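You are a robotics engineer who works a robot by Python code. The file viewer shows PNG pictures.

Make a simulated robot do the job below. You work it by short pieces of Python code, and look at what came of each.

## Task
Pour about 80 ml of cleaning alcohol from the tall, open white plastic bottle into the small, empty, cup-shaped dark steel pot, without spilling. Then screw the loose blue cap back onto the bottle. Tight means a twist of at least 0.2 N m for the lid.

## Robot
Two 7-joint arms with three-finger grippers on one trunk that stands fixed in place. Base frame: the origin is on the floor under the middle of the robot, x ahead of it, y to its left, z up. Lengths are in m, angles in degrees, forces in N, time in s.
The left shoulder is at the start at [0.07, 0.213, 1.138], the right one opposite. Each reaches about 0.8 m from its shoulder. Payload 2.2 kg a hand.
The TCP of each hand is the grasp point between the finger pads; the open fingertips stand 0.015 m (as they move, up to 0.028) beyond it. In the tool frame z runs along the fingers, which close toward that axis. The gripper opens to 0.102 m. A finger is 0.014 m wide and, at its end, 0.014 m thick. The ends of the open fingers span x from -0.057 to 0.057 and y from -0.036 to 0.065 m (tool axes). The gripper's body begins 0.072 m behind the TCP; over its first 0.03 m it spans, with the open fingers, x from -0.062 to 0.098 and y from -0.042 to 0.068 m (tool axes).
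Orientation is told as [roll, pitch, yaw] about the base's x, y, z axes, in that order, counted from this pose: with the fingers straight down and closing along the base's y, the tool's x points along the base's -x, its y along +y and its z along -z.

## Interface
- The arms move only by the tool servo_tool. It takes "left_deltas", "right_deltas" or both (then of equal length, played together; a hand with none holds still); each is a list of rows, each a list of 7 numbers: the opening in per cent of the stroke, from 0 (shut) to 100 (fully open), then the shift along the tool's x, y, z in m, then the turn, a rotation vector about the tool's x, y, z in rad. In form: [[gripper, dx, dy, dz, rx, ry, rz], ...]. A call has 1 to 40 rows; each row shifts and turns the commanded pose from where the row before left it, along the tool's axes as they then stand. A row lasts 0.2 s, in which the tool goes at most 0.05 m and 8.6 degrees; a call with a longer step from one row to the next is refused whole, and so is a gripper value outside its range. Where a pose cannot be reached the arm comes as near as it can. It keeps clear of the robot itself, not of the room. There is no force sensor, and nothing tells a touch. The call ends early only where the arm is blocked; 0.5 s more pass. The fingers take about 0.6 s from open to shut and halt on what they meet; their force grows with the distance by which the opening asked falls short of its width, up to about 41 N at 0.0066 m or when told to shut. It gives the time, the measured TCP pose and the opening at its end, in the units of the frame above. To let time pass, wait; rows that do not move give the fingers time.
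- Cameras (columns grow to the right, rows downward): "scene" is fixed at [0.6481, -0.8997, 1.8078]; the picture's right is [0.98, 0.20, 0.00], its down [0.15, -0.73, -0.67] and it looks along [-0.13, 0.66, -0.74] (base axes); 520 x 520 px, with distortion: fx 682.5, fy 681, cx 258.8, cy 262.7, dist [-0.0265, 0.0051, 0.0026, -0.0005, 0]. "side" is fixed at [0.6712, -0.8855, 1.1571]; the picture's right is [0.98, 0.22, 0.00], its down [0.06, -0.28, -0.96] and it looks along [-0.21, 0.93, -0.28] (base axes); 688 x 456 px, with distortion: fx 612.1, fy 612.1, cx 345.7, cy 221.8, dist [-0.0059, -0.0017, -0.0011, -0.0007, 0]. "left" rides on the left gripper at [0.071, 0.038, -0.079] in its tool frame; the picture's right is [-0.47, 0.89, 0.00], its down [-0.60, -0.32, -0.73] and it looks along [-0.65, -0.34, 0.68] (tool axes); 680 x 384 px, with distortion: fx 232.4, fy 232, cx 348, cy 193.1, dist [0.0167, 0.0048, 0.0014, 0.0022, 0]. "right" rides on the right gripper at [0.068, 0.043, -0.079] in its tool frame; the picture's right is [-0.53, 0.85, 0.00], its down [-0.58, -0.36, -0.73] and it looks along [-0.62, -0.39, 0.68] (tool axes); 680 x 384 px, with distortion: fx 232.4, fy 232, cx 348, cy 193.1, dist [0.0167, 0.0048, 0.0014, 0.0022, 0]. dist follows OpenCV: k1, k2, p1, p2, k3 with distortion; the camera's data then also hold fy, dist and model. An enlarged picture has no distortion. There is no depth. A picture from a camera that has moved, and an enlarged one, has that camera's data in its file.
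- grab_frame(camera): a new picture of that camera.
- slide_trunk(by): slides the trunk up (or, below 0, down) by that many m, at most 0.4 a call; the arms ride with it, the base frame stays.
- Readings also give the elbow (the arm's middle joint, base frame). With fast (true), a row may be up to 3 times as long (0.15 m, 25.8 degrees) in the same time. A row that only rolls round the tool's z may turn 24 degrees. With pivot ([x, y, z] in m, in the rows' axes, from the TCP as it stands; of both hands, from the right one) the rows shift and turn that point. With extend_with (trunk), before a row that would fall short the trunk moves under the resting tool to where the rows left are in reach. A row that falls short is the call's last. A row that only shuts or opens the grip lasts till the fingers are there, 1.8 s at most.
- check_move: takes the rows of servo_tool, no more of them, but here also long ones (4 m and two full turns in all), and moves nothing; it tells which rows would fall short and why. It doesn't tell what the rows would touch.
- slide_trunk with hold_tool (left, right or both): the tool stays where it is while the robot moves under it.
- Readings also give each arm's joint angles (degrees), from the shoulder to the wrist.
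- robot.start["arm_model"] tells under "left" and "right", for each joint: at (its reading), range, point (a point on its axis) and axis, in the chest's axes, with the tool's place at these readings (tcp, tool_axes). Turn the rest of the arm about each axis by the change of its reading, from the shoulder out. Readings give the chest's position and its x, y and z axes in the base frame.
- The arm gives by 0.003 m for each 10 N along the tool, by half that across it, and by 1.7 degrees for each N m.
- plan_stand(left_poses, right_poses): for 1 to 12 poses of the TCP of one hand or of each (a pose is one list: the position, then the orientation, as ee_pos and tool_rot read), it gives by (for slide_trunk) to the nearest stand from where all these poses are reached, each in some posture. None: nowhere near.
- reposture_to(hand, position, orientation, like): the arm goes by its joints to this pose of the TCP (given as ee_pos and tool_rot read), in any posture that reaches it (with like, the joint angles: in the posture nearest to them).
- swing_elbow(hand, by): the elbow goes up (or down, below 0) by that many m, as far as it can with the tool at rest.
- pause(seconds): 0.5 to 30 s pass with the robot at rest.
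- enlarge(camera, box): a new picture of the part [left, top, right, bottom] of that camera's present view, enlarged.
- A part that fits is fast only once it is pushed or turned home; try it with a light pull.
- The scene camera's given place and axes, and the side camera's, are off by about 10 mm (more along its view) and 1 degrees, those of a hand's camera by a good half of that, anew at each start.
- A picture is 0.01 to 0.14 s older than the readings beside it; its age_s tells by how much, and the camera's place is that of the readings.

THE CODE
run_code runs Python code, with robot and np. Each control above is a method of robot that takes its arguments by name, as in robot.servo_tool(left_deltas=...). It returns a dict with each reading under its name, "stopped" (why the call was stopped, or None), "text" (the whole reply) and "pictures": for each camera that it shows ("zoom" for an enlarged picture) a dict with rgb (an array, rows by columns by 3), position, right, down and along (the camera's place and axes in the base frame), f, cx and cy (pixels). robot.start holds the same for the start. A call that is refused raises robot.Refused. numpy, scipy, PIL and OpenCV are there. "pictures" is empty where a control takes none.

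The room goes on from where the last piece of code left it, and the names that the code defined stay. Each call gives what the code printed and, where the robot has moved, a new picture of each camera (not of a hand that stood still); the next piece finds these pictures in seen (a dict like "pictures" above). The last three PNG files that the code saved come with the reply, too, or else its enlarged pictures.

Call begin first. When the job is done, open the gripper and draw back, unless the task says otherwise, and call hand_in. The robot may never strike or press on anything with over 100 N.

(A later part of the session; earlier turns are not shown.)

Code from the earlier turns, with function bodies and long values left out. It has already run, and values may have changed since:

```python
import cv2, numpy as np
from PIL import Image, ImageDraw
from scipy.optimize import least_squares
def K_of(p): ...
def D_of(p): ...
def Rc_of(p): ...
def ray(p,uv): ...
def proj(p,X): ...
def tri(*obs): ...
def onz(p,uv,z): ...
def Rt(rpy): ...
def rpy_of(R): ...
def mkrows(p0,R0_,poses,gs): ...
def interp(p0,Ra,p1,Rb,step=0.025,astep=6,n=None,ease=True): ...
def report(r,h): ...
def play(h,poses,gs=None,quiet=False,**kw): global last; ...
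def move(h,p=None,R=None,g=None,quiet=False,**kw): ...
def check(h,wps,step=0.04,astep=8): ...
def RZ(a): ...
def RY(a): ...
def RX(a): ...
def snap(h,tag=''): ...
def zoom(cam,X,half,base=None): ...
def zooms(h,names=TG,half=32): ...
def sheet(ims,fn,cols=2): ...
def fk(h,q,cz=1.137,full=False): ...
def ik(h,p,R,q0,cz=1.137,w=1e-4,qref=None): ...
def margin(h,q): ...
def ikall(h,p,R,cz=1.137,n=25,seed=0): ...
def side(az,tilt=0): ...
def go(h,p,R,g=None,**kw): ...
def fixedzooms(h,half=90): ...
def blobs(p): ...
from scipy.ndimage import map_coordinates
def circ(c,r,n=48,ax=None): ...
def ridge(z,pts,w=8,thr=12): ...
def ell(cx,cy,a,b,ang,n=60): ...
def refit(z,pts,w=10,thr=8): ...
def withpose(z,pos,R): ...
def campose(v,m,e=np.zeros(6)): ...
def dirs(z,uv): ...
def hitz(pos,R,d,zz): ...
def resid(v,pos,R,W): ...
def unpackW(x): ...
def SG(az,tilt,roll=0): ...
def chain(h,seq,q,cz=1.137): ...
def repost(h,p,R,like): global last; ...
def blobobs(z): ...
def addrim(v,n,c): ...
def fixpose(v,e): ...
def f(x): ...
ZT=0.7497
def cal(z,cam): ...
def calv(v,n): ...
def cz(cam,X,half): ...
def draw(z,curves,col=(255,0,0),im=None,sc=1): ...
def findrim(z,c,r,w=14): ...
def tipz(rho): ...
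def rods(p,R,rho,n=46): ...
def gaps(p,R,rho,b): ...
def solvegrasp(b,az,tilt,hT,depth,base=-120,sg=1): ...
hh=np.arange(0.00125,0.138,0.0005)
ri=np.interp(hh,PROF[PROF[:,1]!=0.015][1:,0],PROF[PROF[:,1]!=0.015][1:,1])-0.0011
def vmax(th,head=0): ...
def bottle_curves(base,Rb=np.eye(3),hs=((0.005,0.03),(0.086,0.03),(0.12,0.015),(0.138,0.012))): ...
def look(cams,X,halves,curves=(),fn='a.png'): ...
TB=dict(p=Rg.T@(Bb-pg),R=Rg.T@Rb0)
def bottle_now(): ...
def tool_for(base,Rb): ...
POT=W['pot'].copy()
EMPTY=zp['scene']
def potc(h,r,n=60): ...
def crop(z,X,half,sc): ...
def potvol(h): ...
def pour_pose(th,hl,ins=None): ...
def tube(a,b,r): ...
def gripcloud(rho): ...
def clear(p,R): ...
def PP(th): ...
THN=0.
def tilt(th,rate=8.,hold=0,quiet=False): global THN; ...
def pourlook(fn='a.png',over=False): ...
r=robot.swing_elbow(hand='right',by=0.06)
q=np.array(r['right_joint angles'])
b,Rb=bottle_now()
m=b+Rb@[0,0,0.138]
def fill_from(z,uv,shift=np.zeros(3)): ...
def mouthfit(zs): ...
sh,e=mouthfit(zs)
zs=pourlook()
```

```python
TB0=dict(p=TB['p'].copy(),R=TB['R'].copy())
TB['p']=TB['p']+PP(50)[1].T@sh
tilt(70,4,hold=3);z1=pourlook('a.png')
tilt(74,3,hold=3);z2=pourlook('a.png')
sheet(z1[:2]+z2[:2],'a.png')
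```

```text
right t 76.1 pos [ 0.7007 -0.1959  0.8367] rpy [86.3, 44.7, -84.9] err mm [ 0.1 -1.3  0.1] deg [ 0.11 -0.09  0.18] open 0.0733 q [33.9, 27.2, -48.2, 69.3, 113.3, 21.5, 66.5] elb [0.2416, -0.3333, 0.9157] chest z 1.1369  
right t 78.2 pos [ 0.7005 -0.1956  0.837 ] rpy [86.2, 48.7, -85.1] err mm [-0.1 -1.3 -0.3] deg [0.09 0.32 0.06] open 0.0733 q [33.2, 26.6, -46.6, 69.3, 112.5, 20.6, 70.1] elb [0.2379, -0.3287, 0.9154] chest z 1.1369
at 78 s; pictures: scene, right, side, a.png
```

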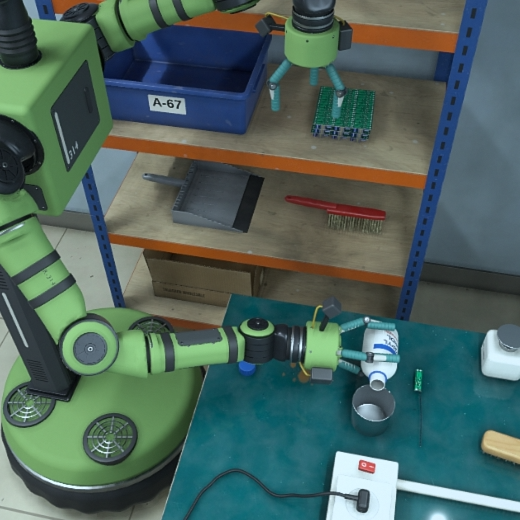

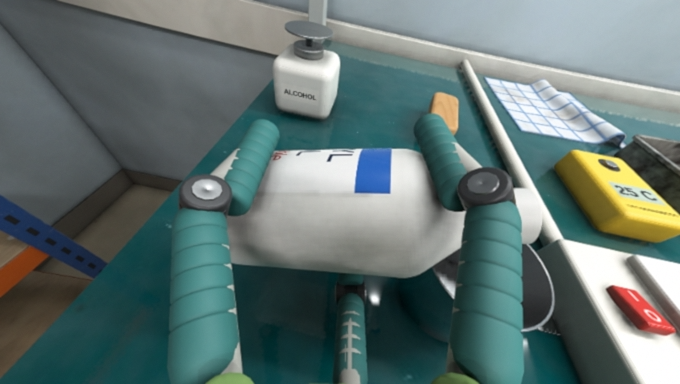

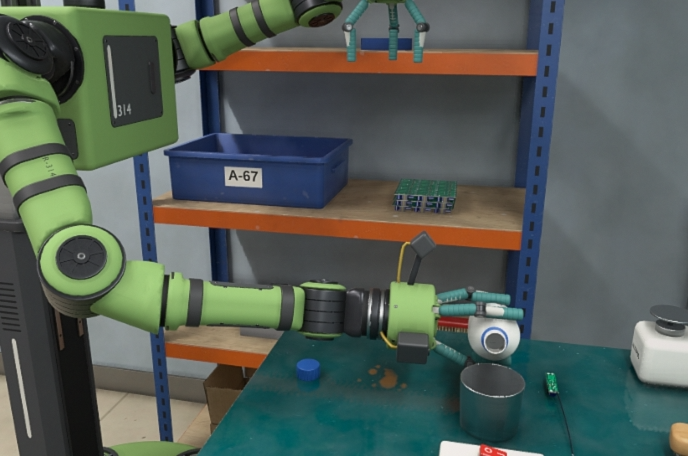

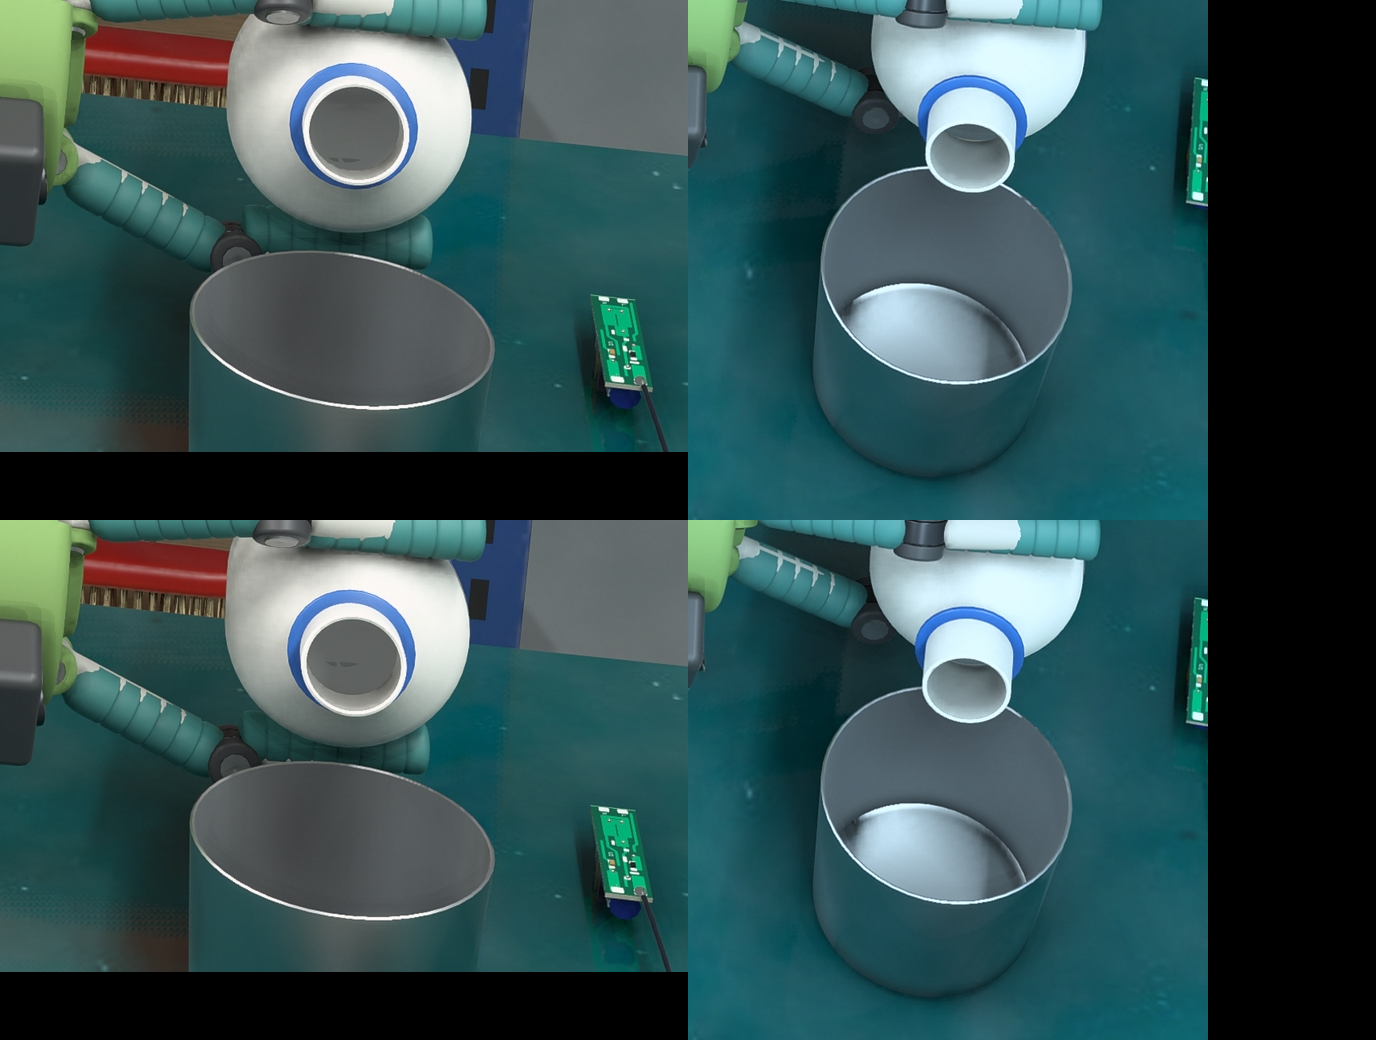

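```python
tilt(77,3,hold=3);z1=pourlook('a.png')
tilt(80,3,hold=3);z2=pourlook('a.png')
sheet(z1[:2]+z2[:2],'a.png')
```

```text
right t 79.9 pos [ 0.7016 -0.1938  0.8382] rpy [87.4, 51.6, -84.4] err mm [ 1.   0.5 -0.5] deg [ 0.05 -0.17 -0.16] open 0.0733 q [32.5, 25.9, -45.0, 68.9, 108.9, 19.9, 75.0] elb [0.2348, -0.3273, 0.9128] chest z 1.1369  
right t 81.9 pos [ 0.7003 -0.1954  0.8408] rpy [87.4, 54.6, -84.3] err mm [-0.3 -0.8  0.3] deg [ 0.03  0.13 -0.06] open 0.0733 q [32.1, 25.6, -43.9, 69.1, 108.7, 19.2, 77.3] elb [0.2392, -0.3254, 0.9123] chest z 1.1369
at 82 s; pictures: scene, right, side, a.png
```

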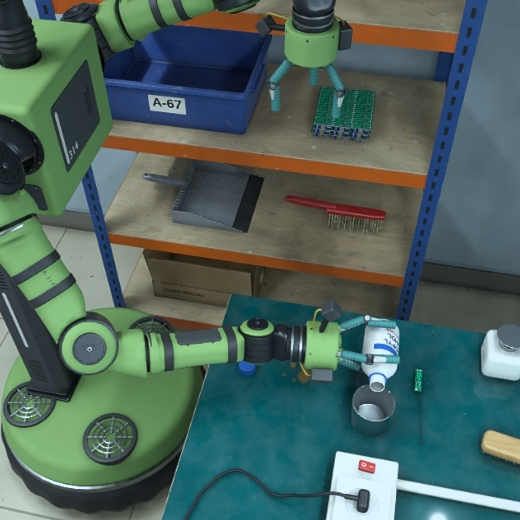

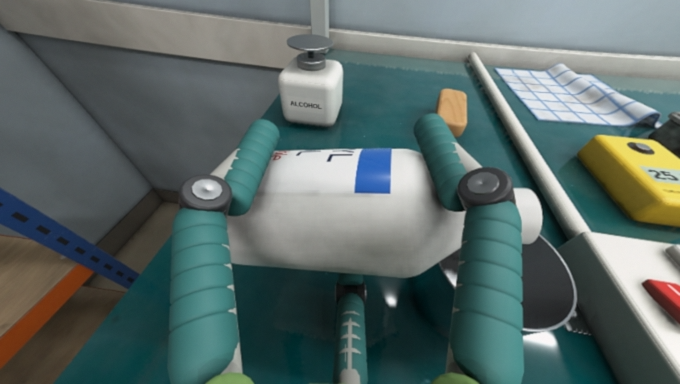

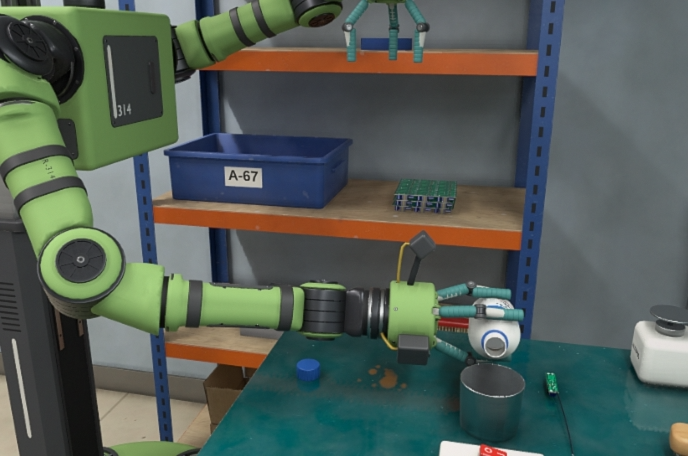

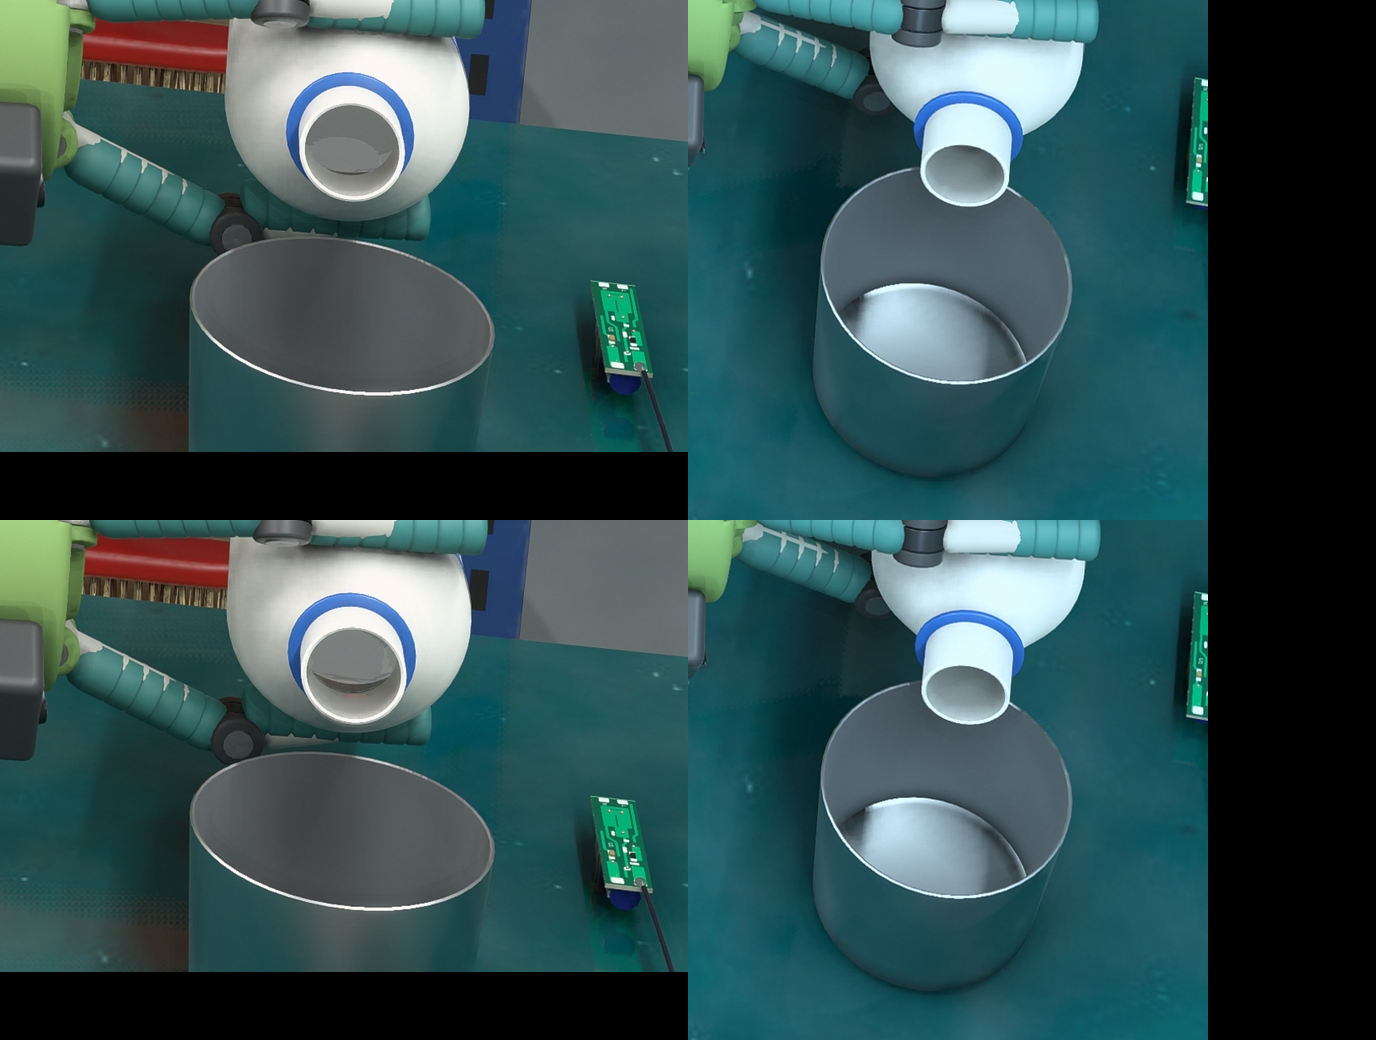

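```python
print(vmax(80,-0.003))
tilt(85,4);z1=pourlook('a.png')
r=robot.pause(seconds=1.0);print(r['clock']);z2=pourlook('a.png')
sheet(z1[:2]+z2[:2],'a.png')
```

```text
139.1736176690796
right t 83.8 pos [ 0.6999 -0.1957  0.8428] rpy [88.5, 59.4, -83.3] err mm [-0.7 -0.2 -0.6] deg [-0.13  0.05  0.02] open 0.0733 q [31.7, 25.6, -43.1, 69.3, 106.4, 19.0, 83.9] elb [0.2348, -0.3248, 0.9136] chest z 1.1368  
85.9
at 86 s; pictures: scene, right, side, a.png
```

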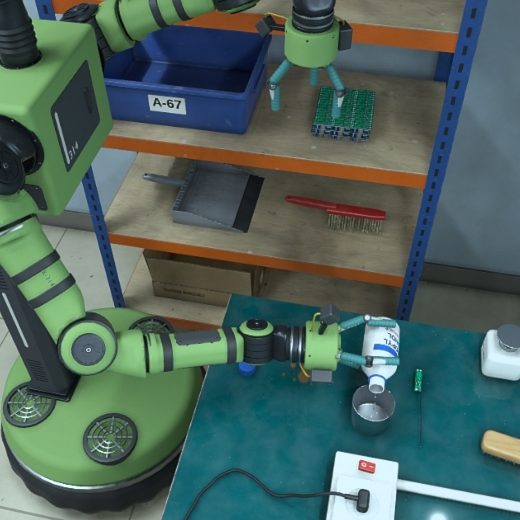

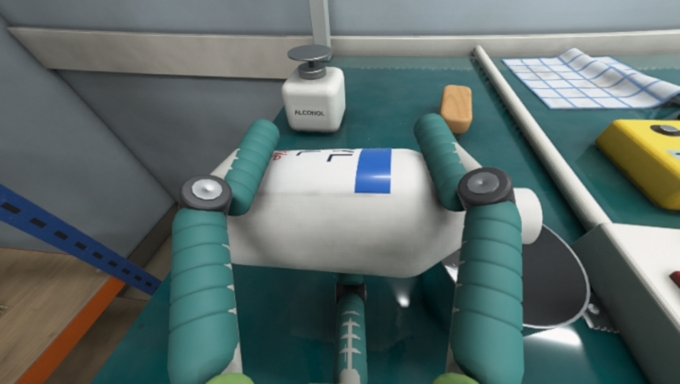

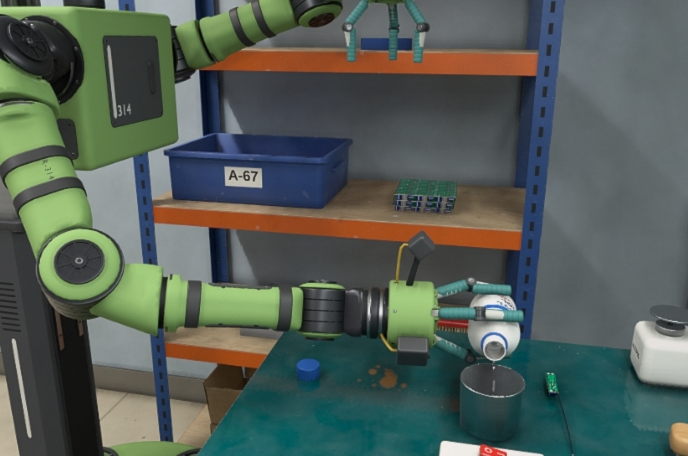

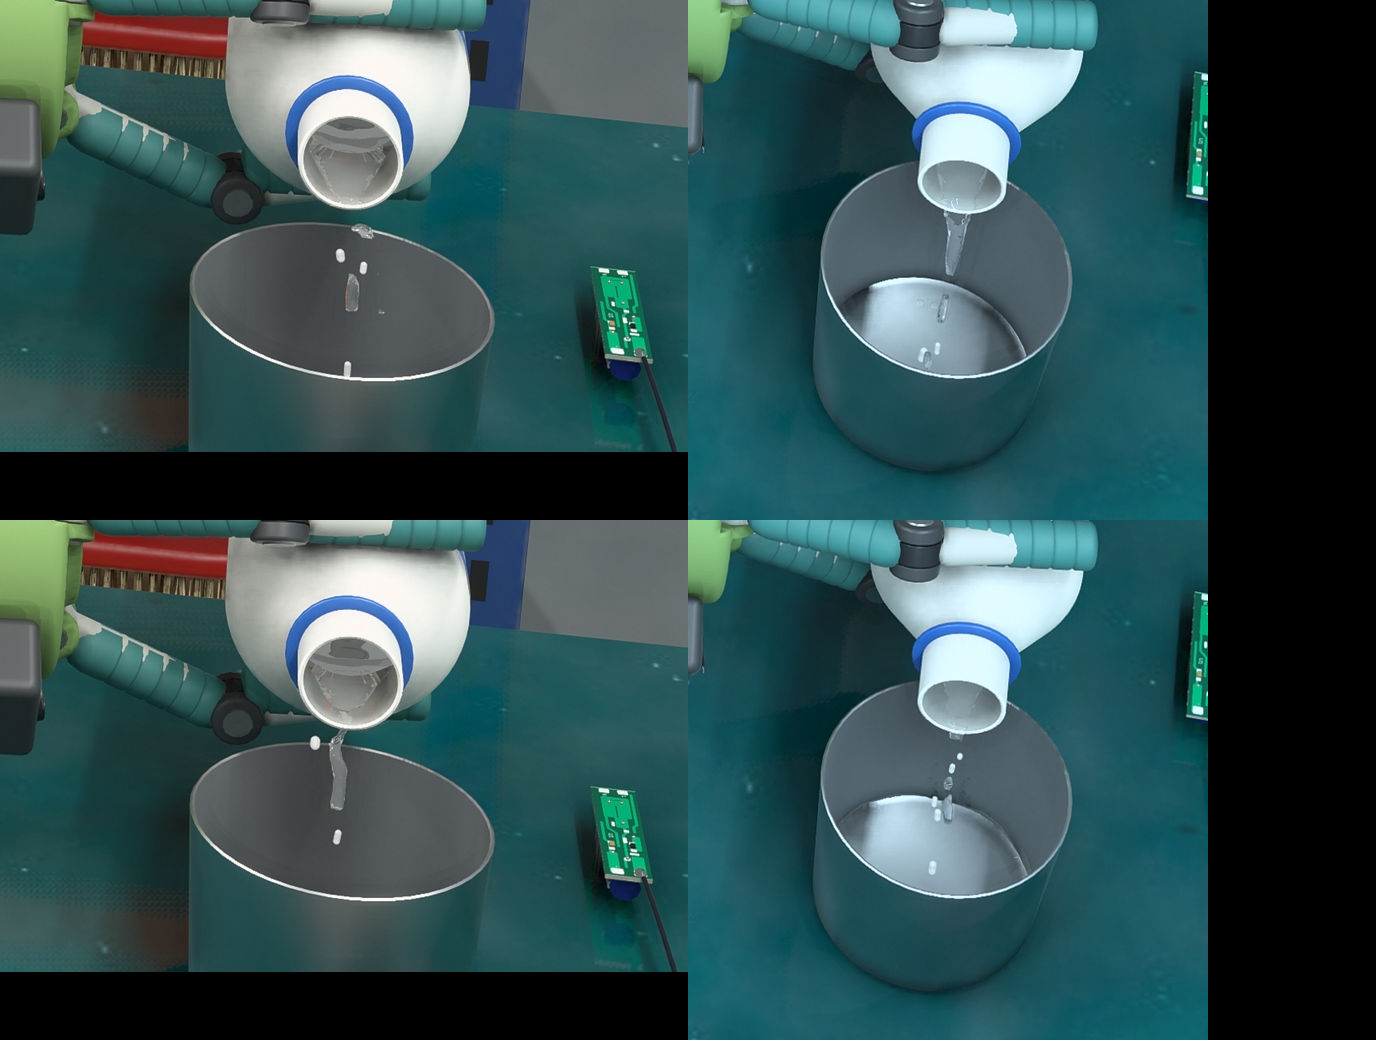

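```python
tilt(88.5,3);z1=pourlook('a.png')
r=robot.pause(seconds=4.0);print(r['clock']);z2=pourlook('a.png')
sheet(z1[:2]+z2[:2],'a.png')
print([ (t,round(139-vmax(t))) for t in (85,88.5,90,91,92,93)])
```

```text
right t 90.3 pos [ 0.702  -0.1963  0.8459] rpy [89.9, 63.0, -82.1] err mm [ 1.4  0.1 -0.1] deg [ 0.03 -0.16 -0.01] open 0.0733 q [31.3, 24.9, -41.7, 68.9, 103.1, 18.4, 89.4] elb [0.2353, -0.3214, 0.9105] chest z 1.1368  
95.4
[(85, 26), (88.5, 57), (90, 70), (91, 78), (92, 86), (93, 93)]
at 96 s; pictures: scene, right, side, a.png
```

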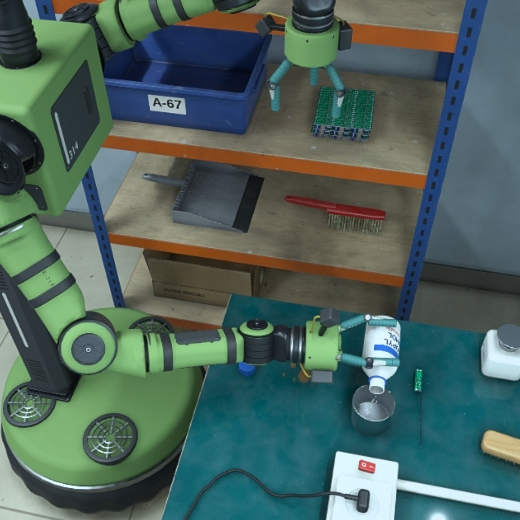

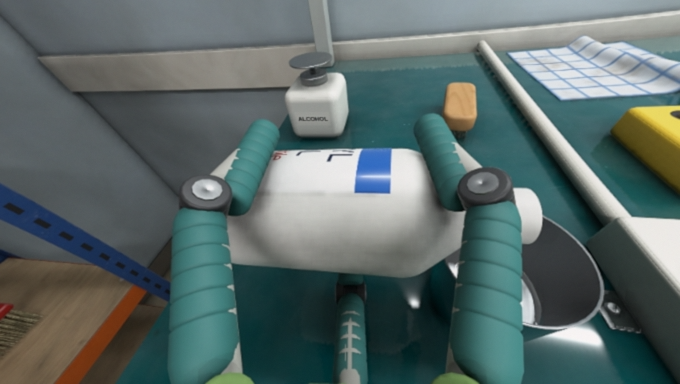

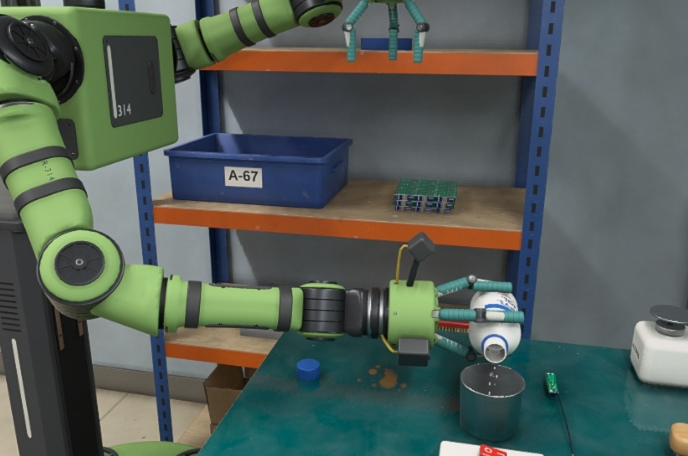

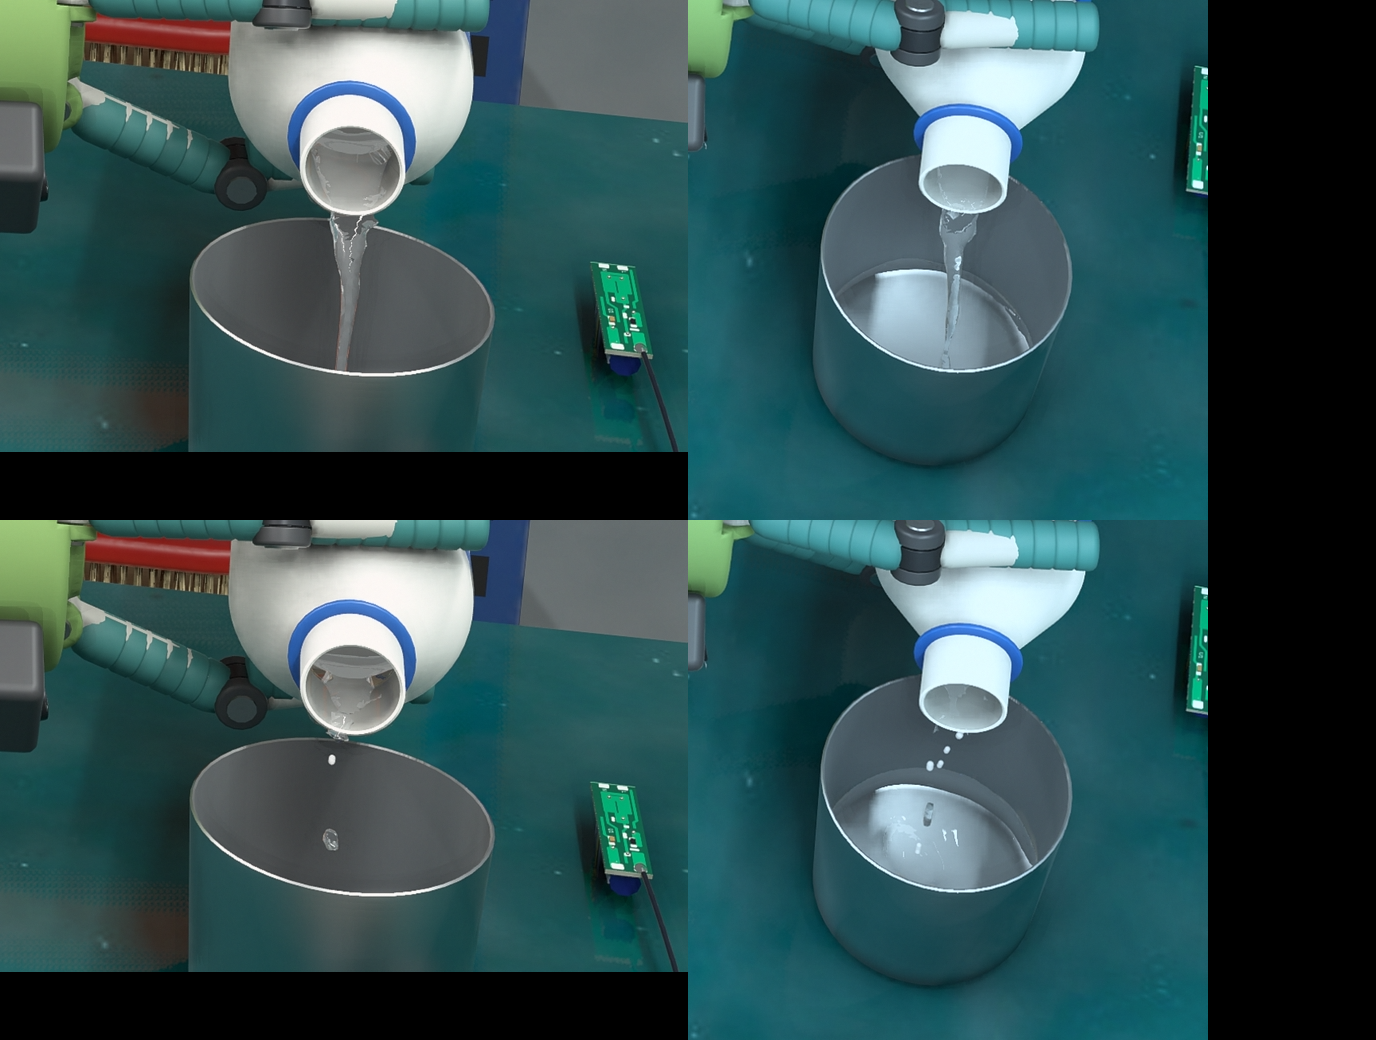

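```python
def levelprof(z,angs=np.r_[25:80:1.,112:150:1.]):
    g=z['rgb'].astype(float).mean(2);hs=np.arange(0.002,0.045,0.00025);a=np.radians(angs)
    P=np.array([[POT[0]+(0.031+0.05*h)*np.cos(t),POT[1]+(0.031+0.05*h)*np.sin(t),ZT+h] for h in hs for t in a])
    uv=proj(z,P);return hs,map_coordinates(g,[uv[:,1],uv[:,0]],order=1).reshape(len(hs),len(a))
def level(z,show='b.png'):
    hs,M=levelprof(z);d=np.median(M[4:]-M[:-4],axis=1);h=hs[2:-2]
    pk=[i for i in range(1,len(d)-1) if abs(d[i])>=abs(d[i-1]) and abs(d[i])>abs(d[i+1]) and abs(d[i])>1.5]
    print('edges (h mm, step, ml):',[(round(h[i]*1000,2),round(d[i],1),round(potvol(h[i]),1)) for i in pk])
    if show:
        zc=crop(z,[POT[0],POT[1],0.795],140,3.5);a=zc['rgb'].astype(float);zc['rgb']=np.clip((a-60)*2.6,0,255).astype(np.uint8)
        cur=[circ([POT[0],POT[1],ZT+0.0267],0.031+0.05*0.0267,72)[2:33]]
        Image.fromarray(draw(zc,cur)).save(show)
def potz(): return cz('scene',[0.70,-0.281,0.79],43)
level(z2[1],None);level(potz())
```

```text
edges (h mm, step, ml): [(np.float64(3.25), np.float64(10.7), 5.6), (np.float64(4.75), np.float64(-15.4), 10.2), (np.float64(6.25), np.float64(4.1), 14.8), (np.float64(7.0), np.float64(3.5), 17.1), (np.float64(8.5), np.float64(3.3), 21.8), (np.float64(14.25), np.float64(-12.3), 39.8)]
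edges (h mm, step, ml): [(np.float64(3.0), np.float64(14.4), 4.9), (np.float64(4.25), np.float64(-26.6), 8.7), (np.float64(5.75), np.float64(4.2), 13.3), (np.float64(7.0), np.float64(3.3), 17.1), (np.float64(9.0), np.float64(2.3), 23.3), (np.float64(16.0), np.float64(-15.4), 45.3)]
at 98 s; pictures: b.png
```

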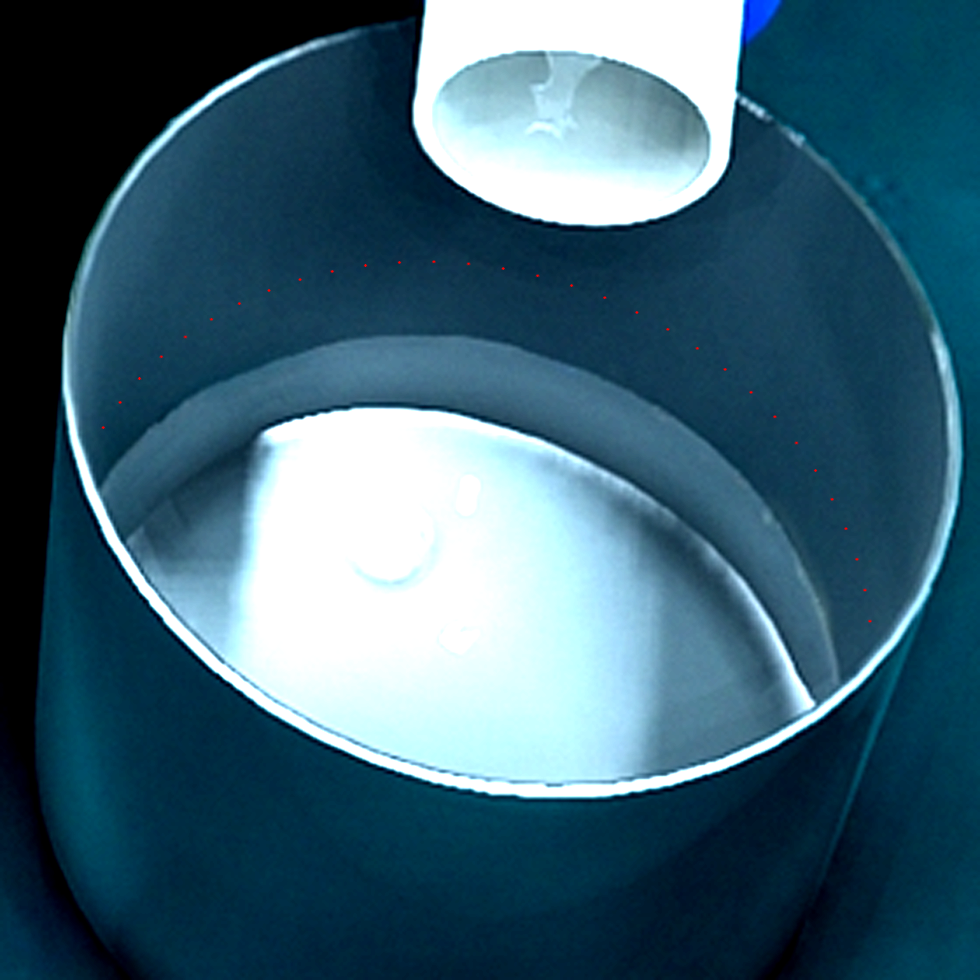

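```python
tilt(91.5,3)
for k in range(4):
    r=robot.pause(seconds=2.0);print(r['clock']);level(potz())
z2=pourlook('a.png')
```

```text
right t 101.9 pos [ 0.7016 -0.1977  0.849 ] rpy [90.9, 65.7, -81.1] err mm [ 1.  -0.2  0.4] deg [-0.24 -0.2   0.08] open 0.0733 q [31.1, 24.7, -40.9, 69.0, 101.8, 18.0, 92.8] elb [0.2319, -0.3225, 0.9064] chest z 1.1368  
103.9
edges (h mm, step, ml): [(np.float64(3.5), np.float64(9.0), 6.4), (np.float64(5.0), np.float64(-8.2), 11.0), (np.float64(6.0), np.float64(2.4), 14.1), (np.float64(6.75), np.float64(3.1), 16.4), (np.float64(7.5), np.float64(2.9), 18.7), (np.float64(8.25), np.float64(2.9), 21.0), (np.float64(9.25), np.float64(2.7), 24.1), (np.float64(10.75), np.float64(1.5), 28.8), (np.float64(11.75), np.float64(1.9), 31.9), (np.float64(18.75), np.float64(-16.4), 54.1)]
106.6
edges (h mm, step, ml): [(np.float64(4.0), np.float64(9.4), 7.9), (np.float64(5.75), np.float64(-20.1), 13.3), (np.float64(7.25), np.float64(4.5), 17.9), (np.float64(9.5), np.float64(2.8), 24.9), (np.float64(10.0), np.float64(3.0), 26.4), (np.float64(20.5), np.float64(-15.0), 59.7)]
109.2
edges (h mm, step, ml): [(np.float64(5.0), np.float64(10.4), 11.0), (np.float64(7.0), np.float64(-21.0), 17.1), (np.float64(8.5), np.float64(4.0), 21.8), (np.float64(9.5), np.float64(3.6), 24.9), (np.float64(11.75), np.float64(2.2), 31.9), (np.float64(21.25), np.float64(-15.9), 62.1)]
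112.0
edges (h mm, step, ml): [(np.float64(5.0), np.float64(10.9), 11.0), (np.float64(7.0), np.float64(-28.0), 17.1), (np.float64(8.25), np.float64(4.7), 21.0), (np.float64(10.5), np.float64(3.0), 28.0), (np.float64(12.25), np.float64(2.1), 33.5), (np.float64(21.5), np.float64(-16.1), 63.0)]
at 112 s; pictures: scene, side, b.png, a.png
```

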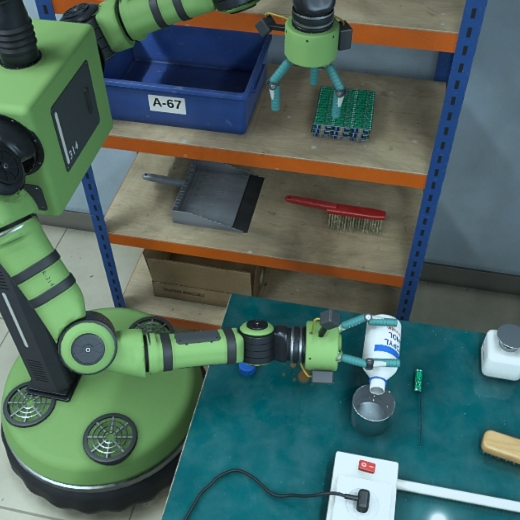

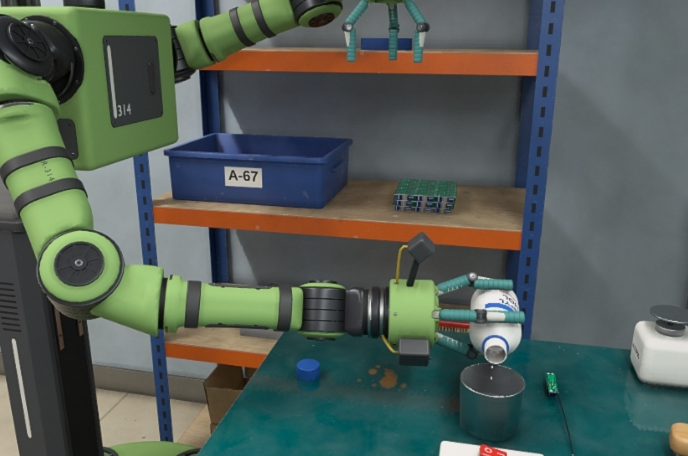

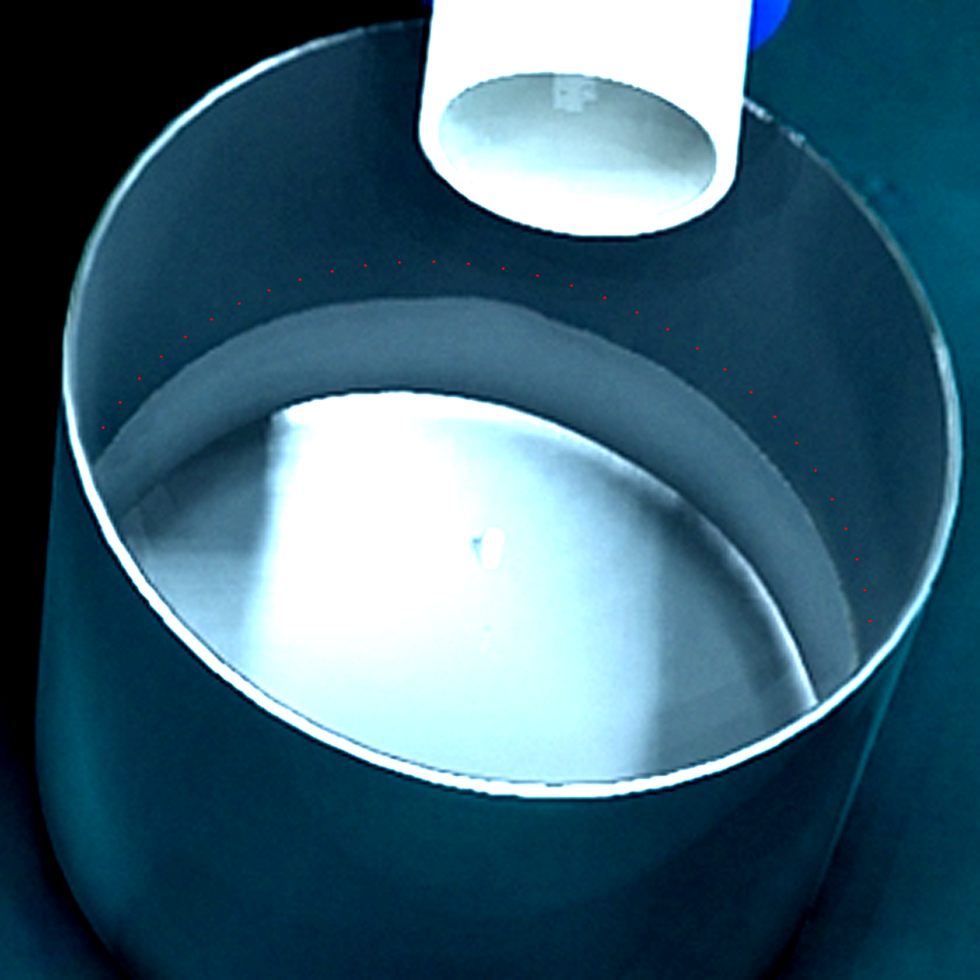

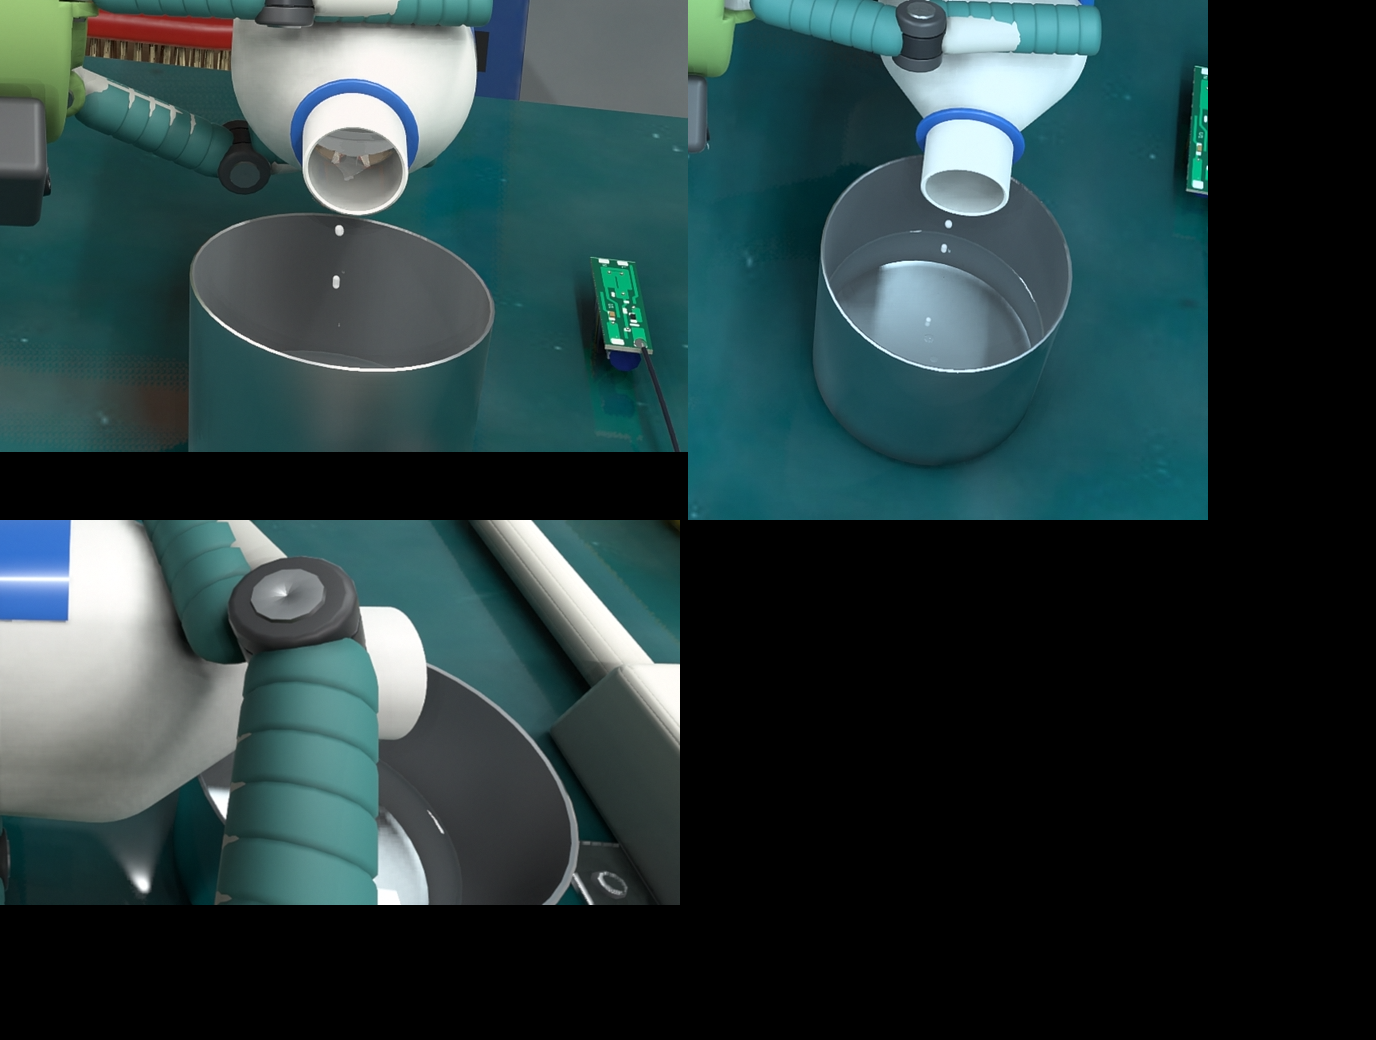

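```python
level(EMPTY,None)
def lev():
    hs,M=levelprof(potz());d=np.median(M[4:]-M[:-4],axis=1);h=hs[2:-2];k=np.where(h>0.016)[0];i=k[d[k].argmin()]
    w=np.clip(-d[i-4:i+5]+d[i]/2,0,None);return float(h[i-4:i+5]@w/w.sum())
tilt(94.3,3)
for k in range(7):
    r=robot.pause(seconds=1.0);h=lev();print(r['clock'],round(h*1000,2),round(potvol(h),1))
    if potvol(h)>78.5: break
tilt(84,6,hold=5)
level(potz());z2=pourlook('a.png')
```

```text
edges (h mm, step, ml): [(np.float64(2.75), np.float64(7.7), 4.1), (np.float64(4.75), np.float64(4.8), 10.2), (np.float64(5.75), np.float64(4.6), 13.3)]
right t 114.1 pos [ 0.7015 -0.1999  0.8516] rpy [91.7, 68.6, -80.5] err mm [ 0.9 -1.2  0.4] deg [-0.13 -0.04 -0.06] open 0.0733 q [30.6, 24.7, -39.7, 69.7, 102.5, 17.4, 94.3] elb [0.2345, -0.3242, 0.9046] chest z 1.1368  
115.1 25.39 75.6
116.4 26.57 79.5
right t 119.5 pos [ 0.7016 -0.1946  0.8432] rpy [88.7, 58.5, -83.3] err mm [1.  0.6 0.4] deg [-0.01 -0.16 -0.15] open 0.0733 q [32.1, 25.3, -43.4, 68.6, 105.5, 19.1, 83.9] elb [0.2384, -0.3224, 0.9099] chest z 1.1373  
edges (h mm, step, ml): [(np.float64(6.0), np.float64(10.0), 14.1), (np.float64(7.0), np.float64(8.8), 17.1), (np.float64(8.25), np.float64(-28.5), 21.0), (np.float64(9.5), np.float64(3.5), 24.9), (np.float64(10.75), np.float64(2.6), 28.8), (np.float64(24.5), np.float64(-1.7), 72.7), (np.float64(26.25), np.float64(7.5), 78.4), (np.float64(27.5), np.float64(-15.1), 82.5)]
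at 120 s; pictures: scene, right, side, b.png, a.png
```

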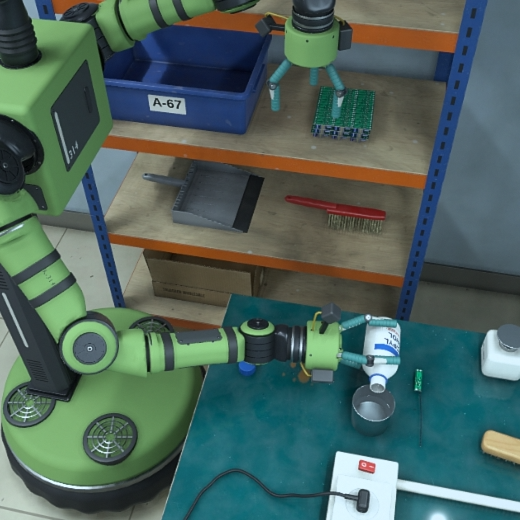

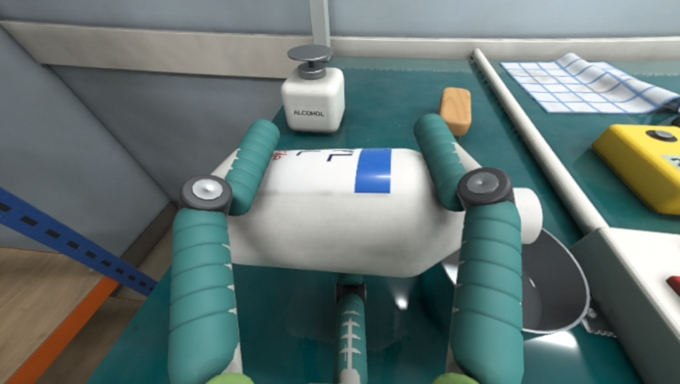

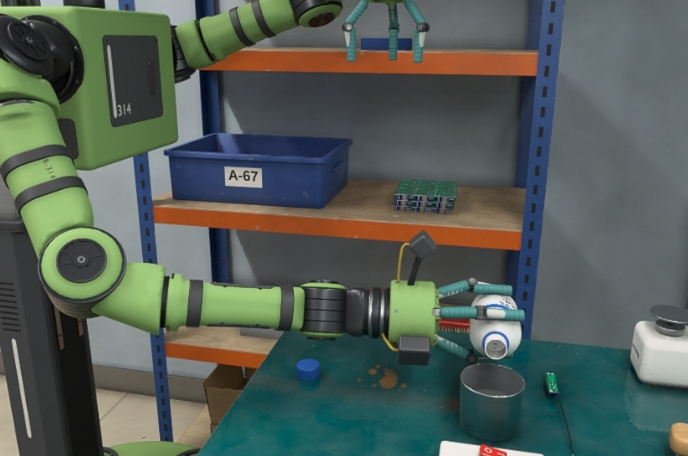

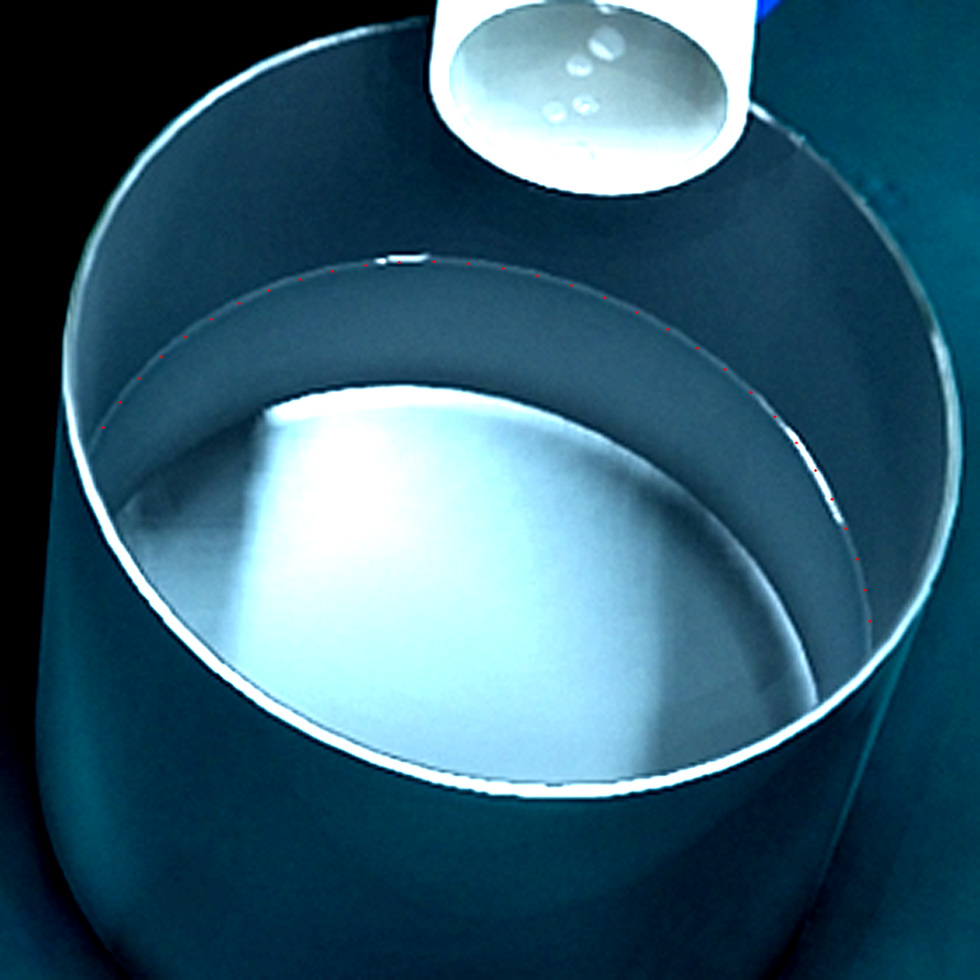

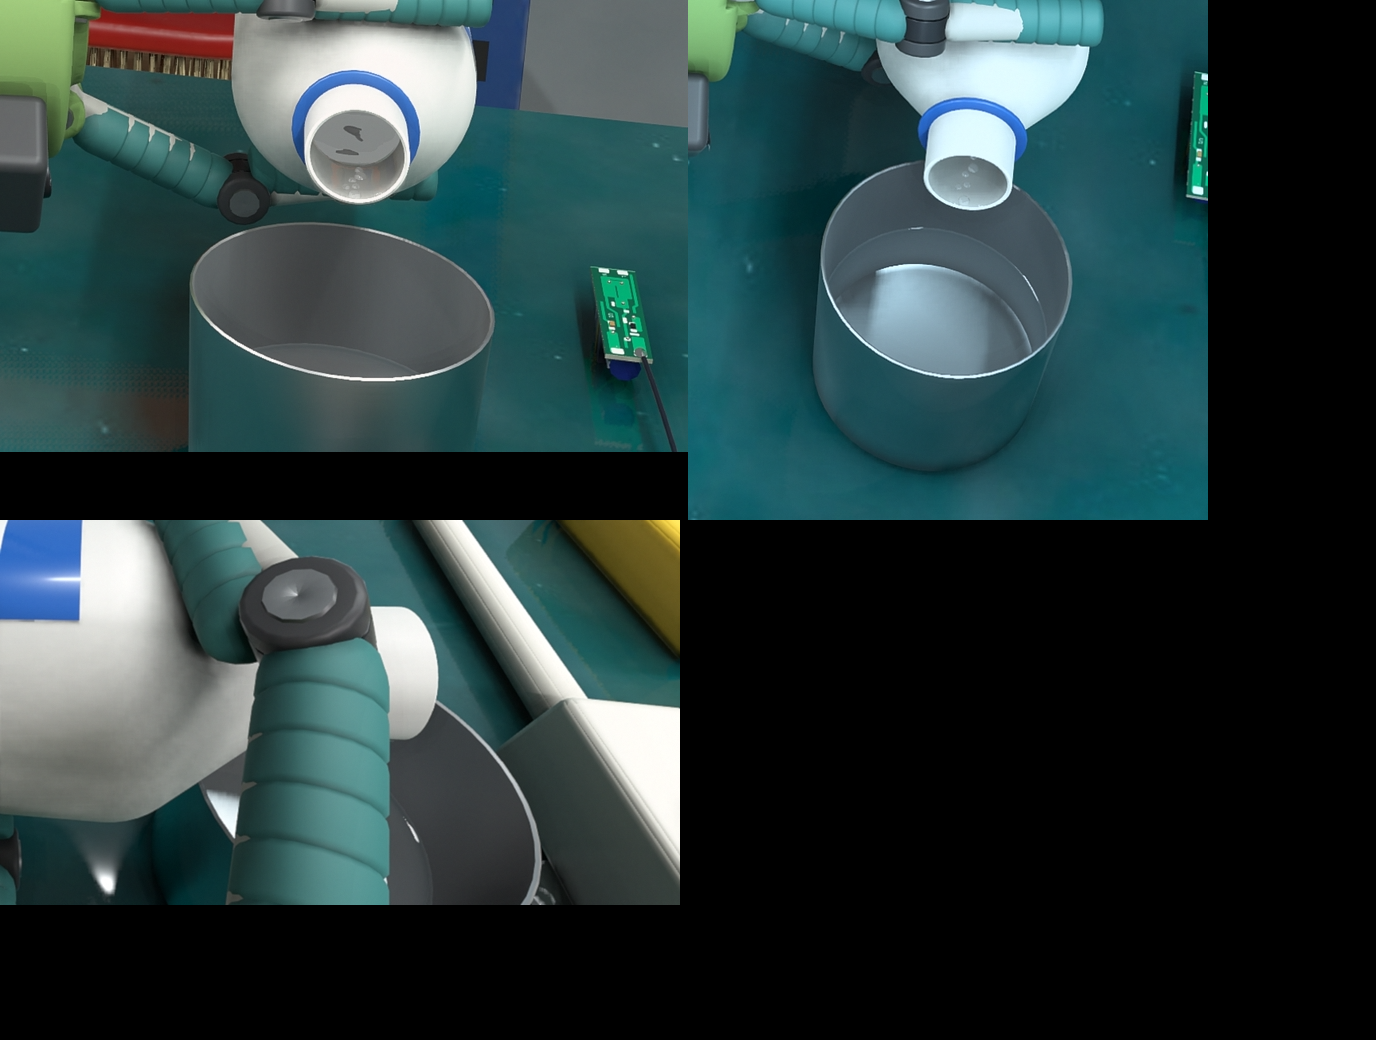

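```python
def prof2(z,angs):
    hs,M=levelprof(z,angs);d=np.median(M[4:]-M[:-4],axis=1);h=hs[2:-2]
    print([(round(h[i]*1000,2),round(d[i],1),round(potvol(h[i]),1)) for i in range(1,len(d)-1) if abs(d[i])>=abs(d[i-1]) and abs(d[i])>abs(d[i+1]) and abs(d[i])>1.5 and h[i]>0.022 and h[i]<0.035])
zs=cz('side',[0.70,-0.281,0.80],38);prof2(zs,np.r_[70:115:1.])
zr=cz('right',[0.70,-0.30,0.78],45);prof2(zr,np.r_[-75:-45:1.])
prof2(potz(),np.r_[25:150:1.])
cur=[circ([POT[0],POT[1],ZT+0.0267],0.031+0.05*0.0267,60)]
for z in(zs,zr): z['rgb']=np.clip((z['rgb'].astype(float)-40)*2.2,0,255).astype(np.uint8)
sheet([draw(zs,cur),draw(zr,cur)],'a.png')
```

```text
[(np.float64(24.5), np.float64(-2.9), 72.7), (np.float64(25.75), np.float64(-6.3), 76.8), (np.float64(27.25), np.float64(-15.5), 81.7)]
[]
[(np.float64(25.0), np.float64(-1.8), 74.3), (np.float64(26.25), np.float64(7.8), 78.4), (np.float64(27.5), np.float64(-15.7), 82.5)]
at 120 s; pictures: a.png
```

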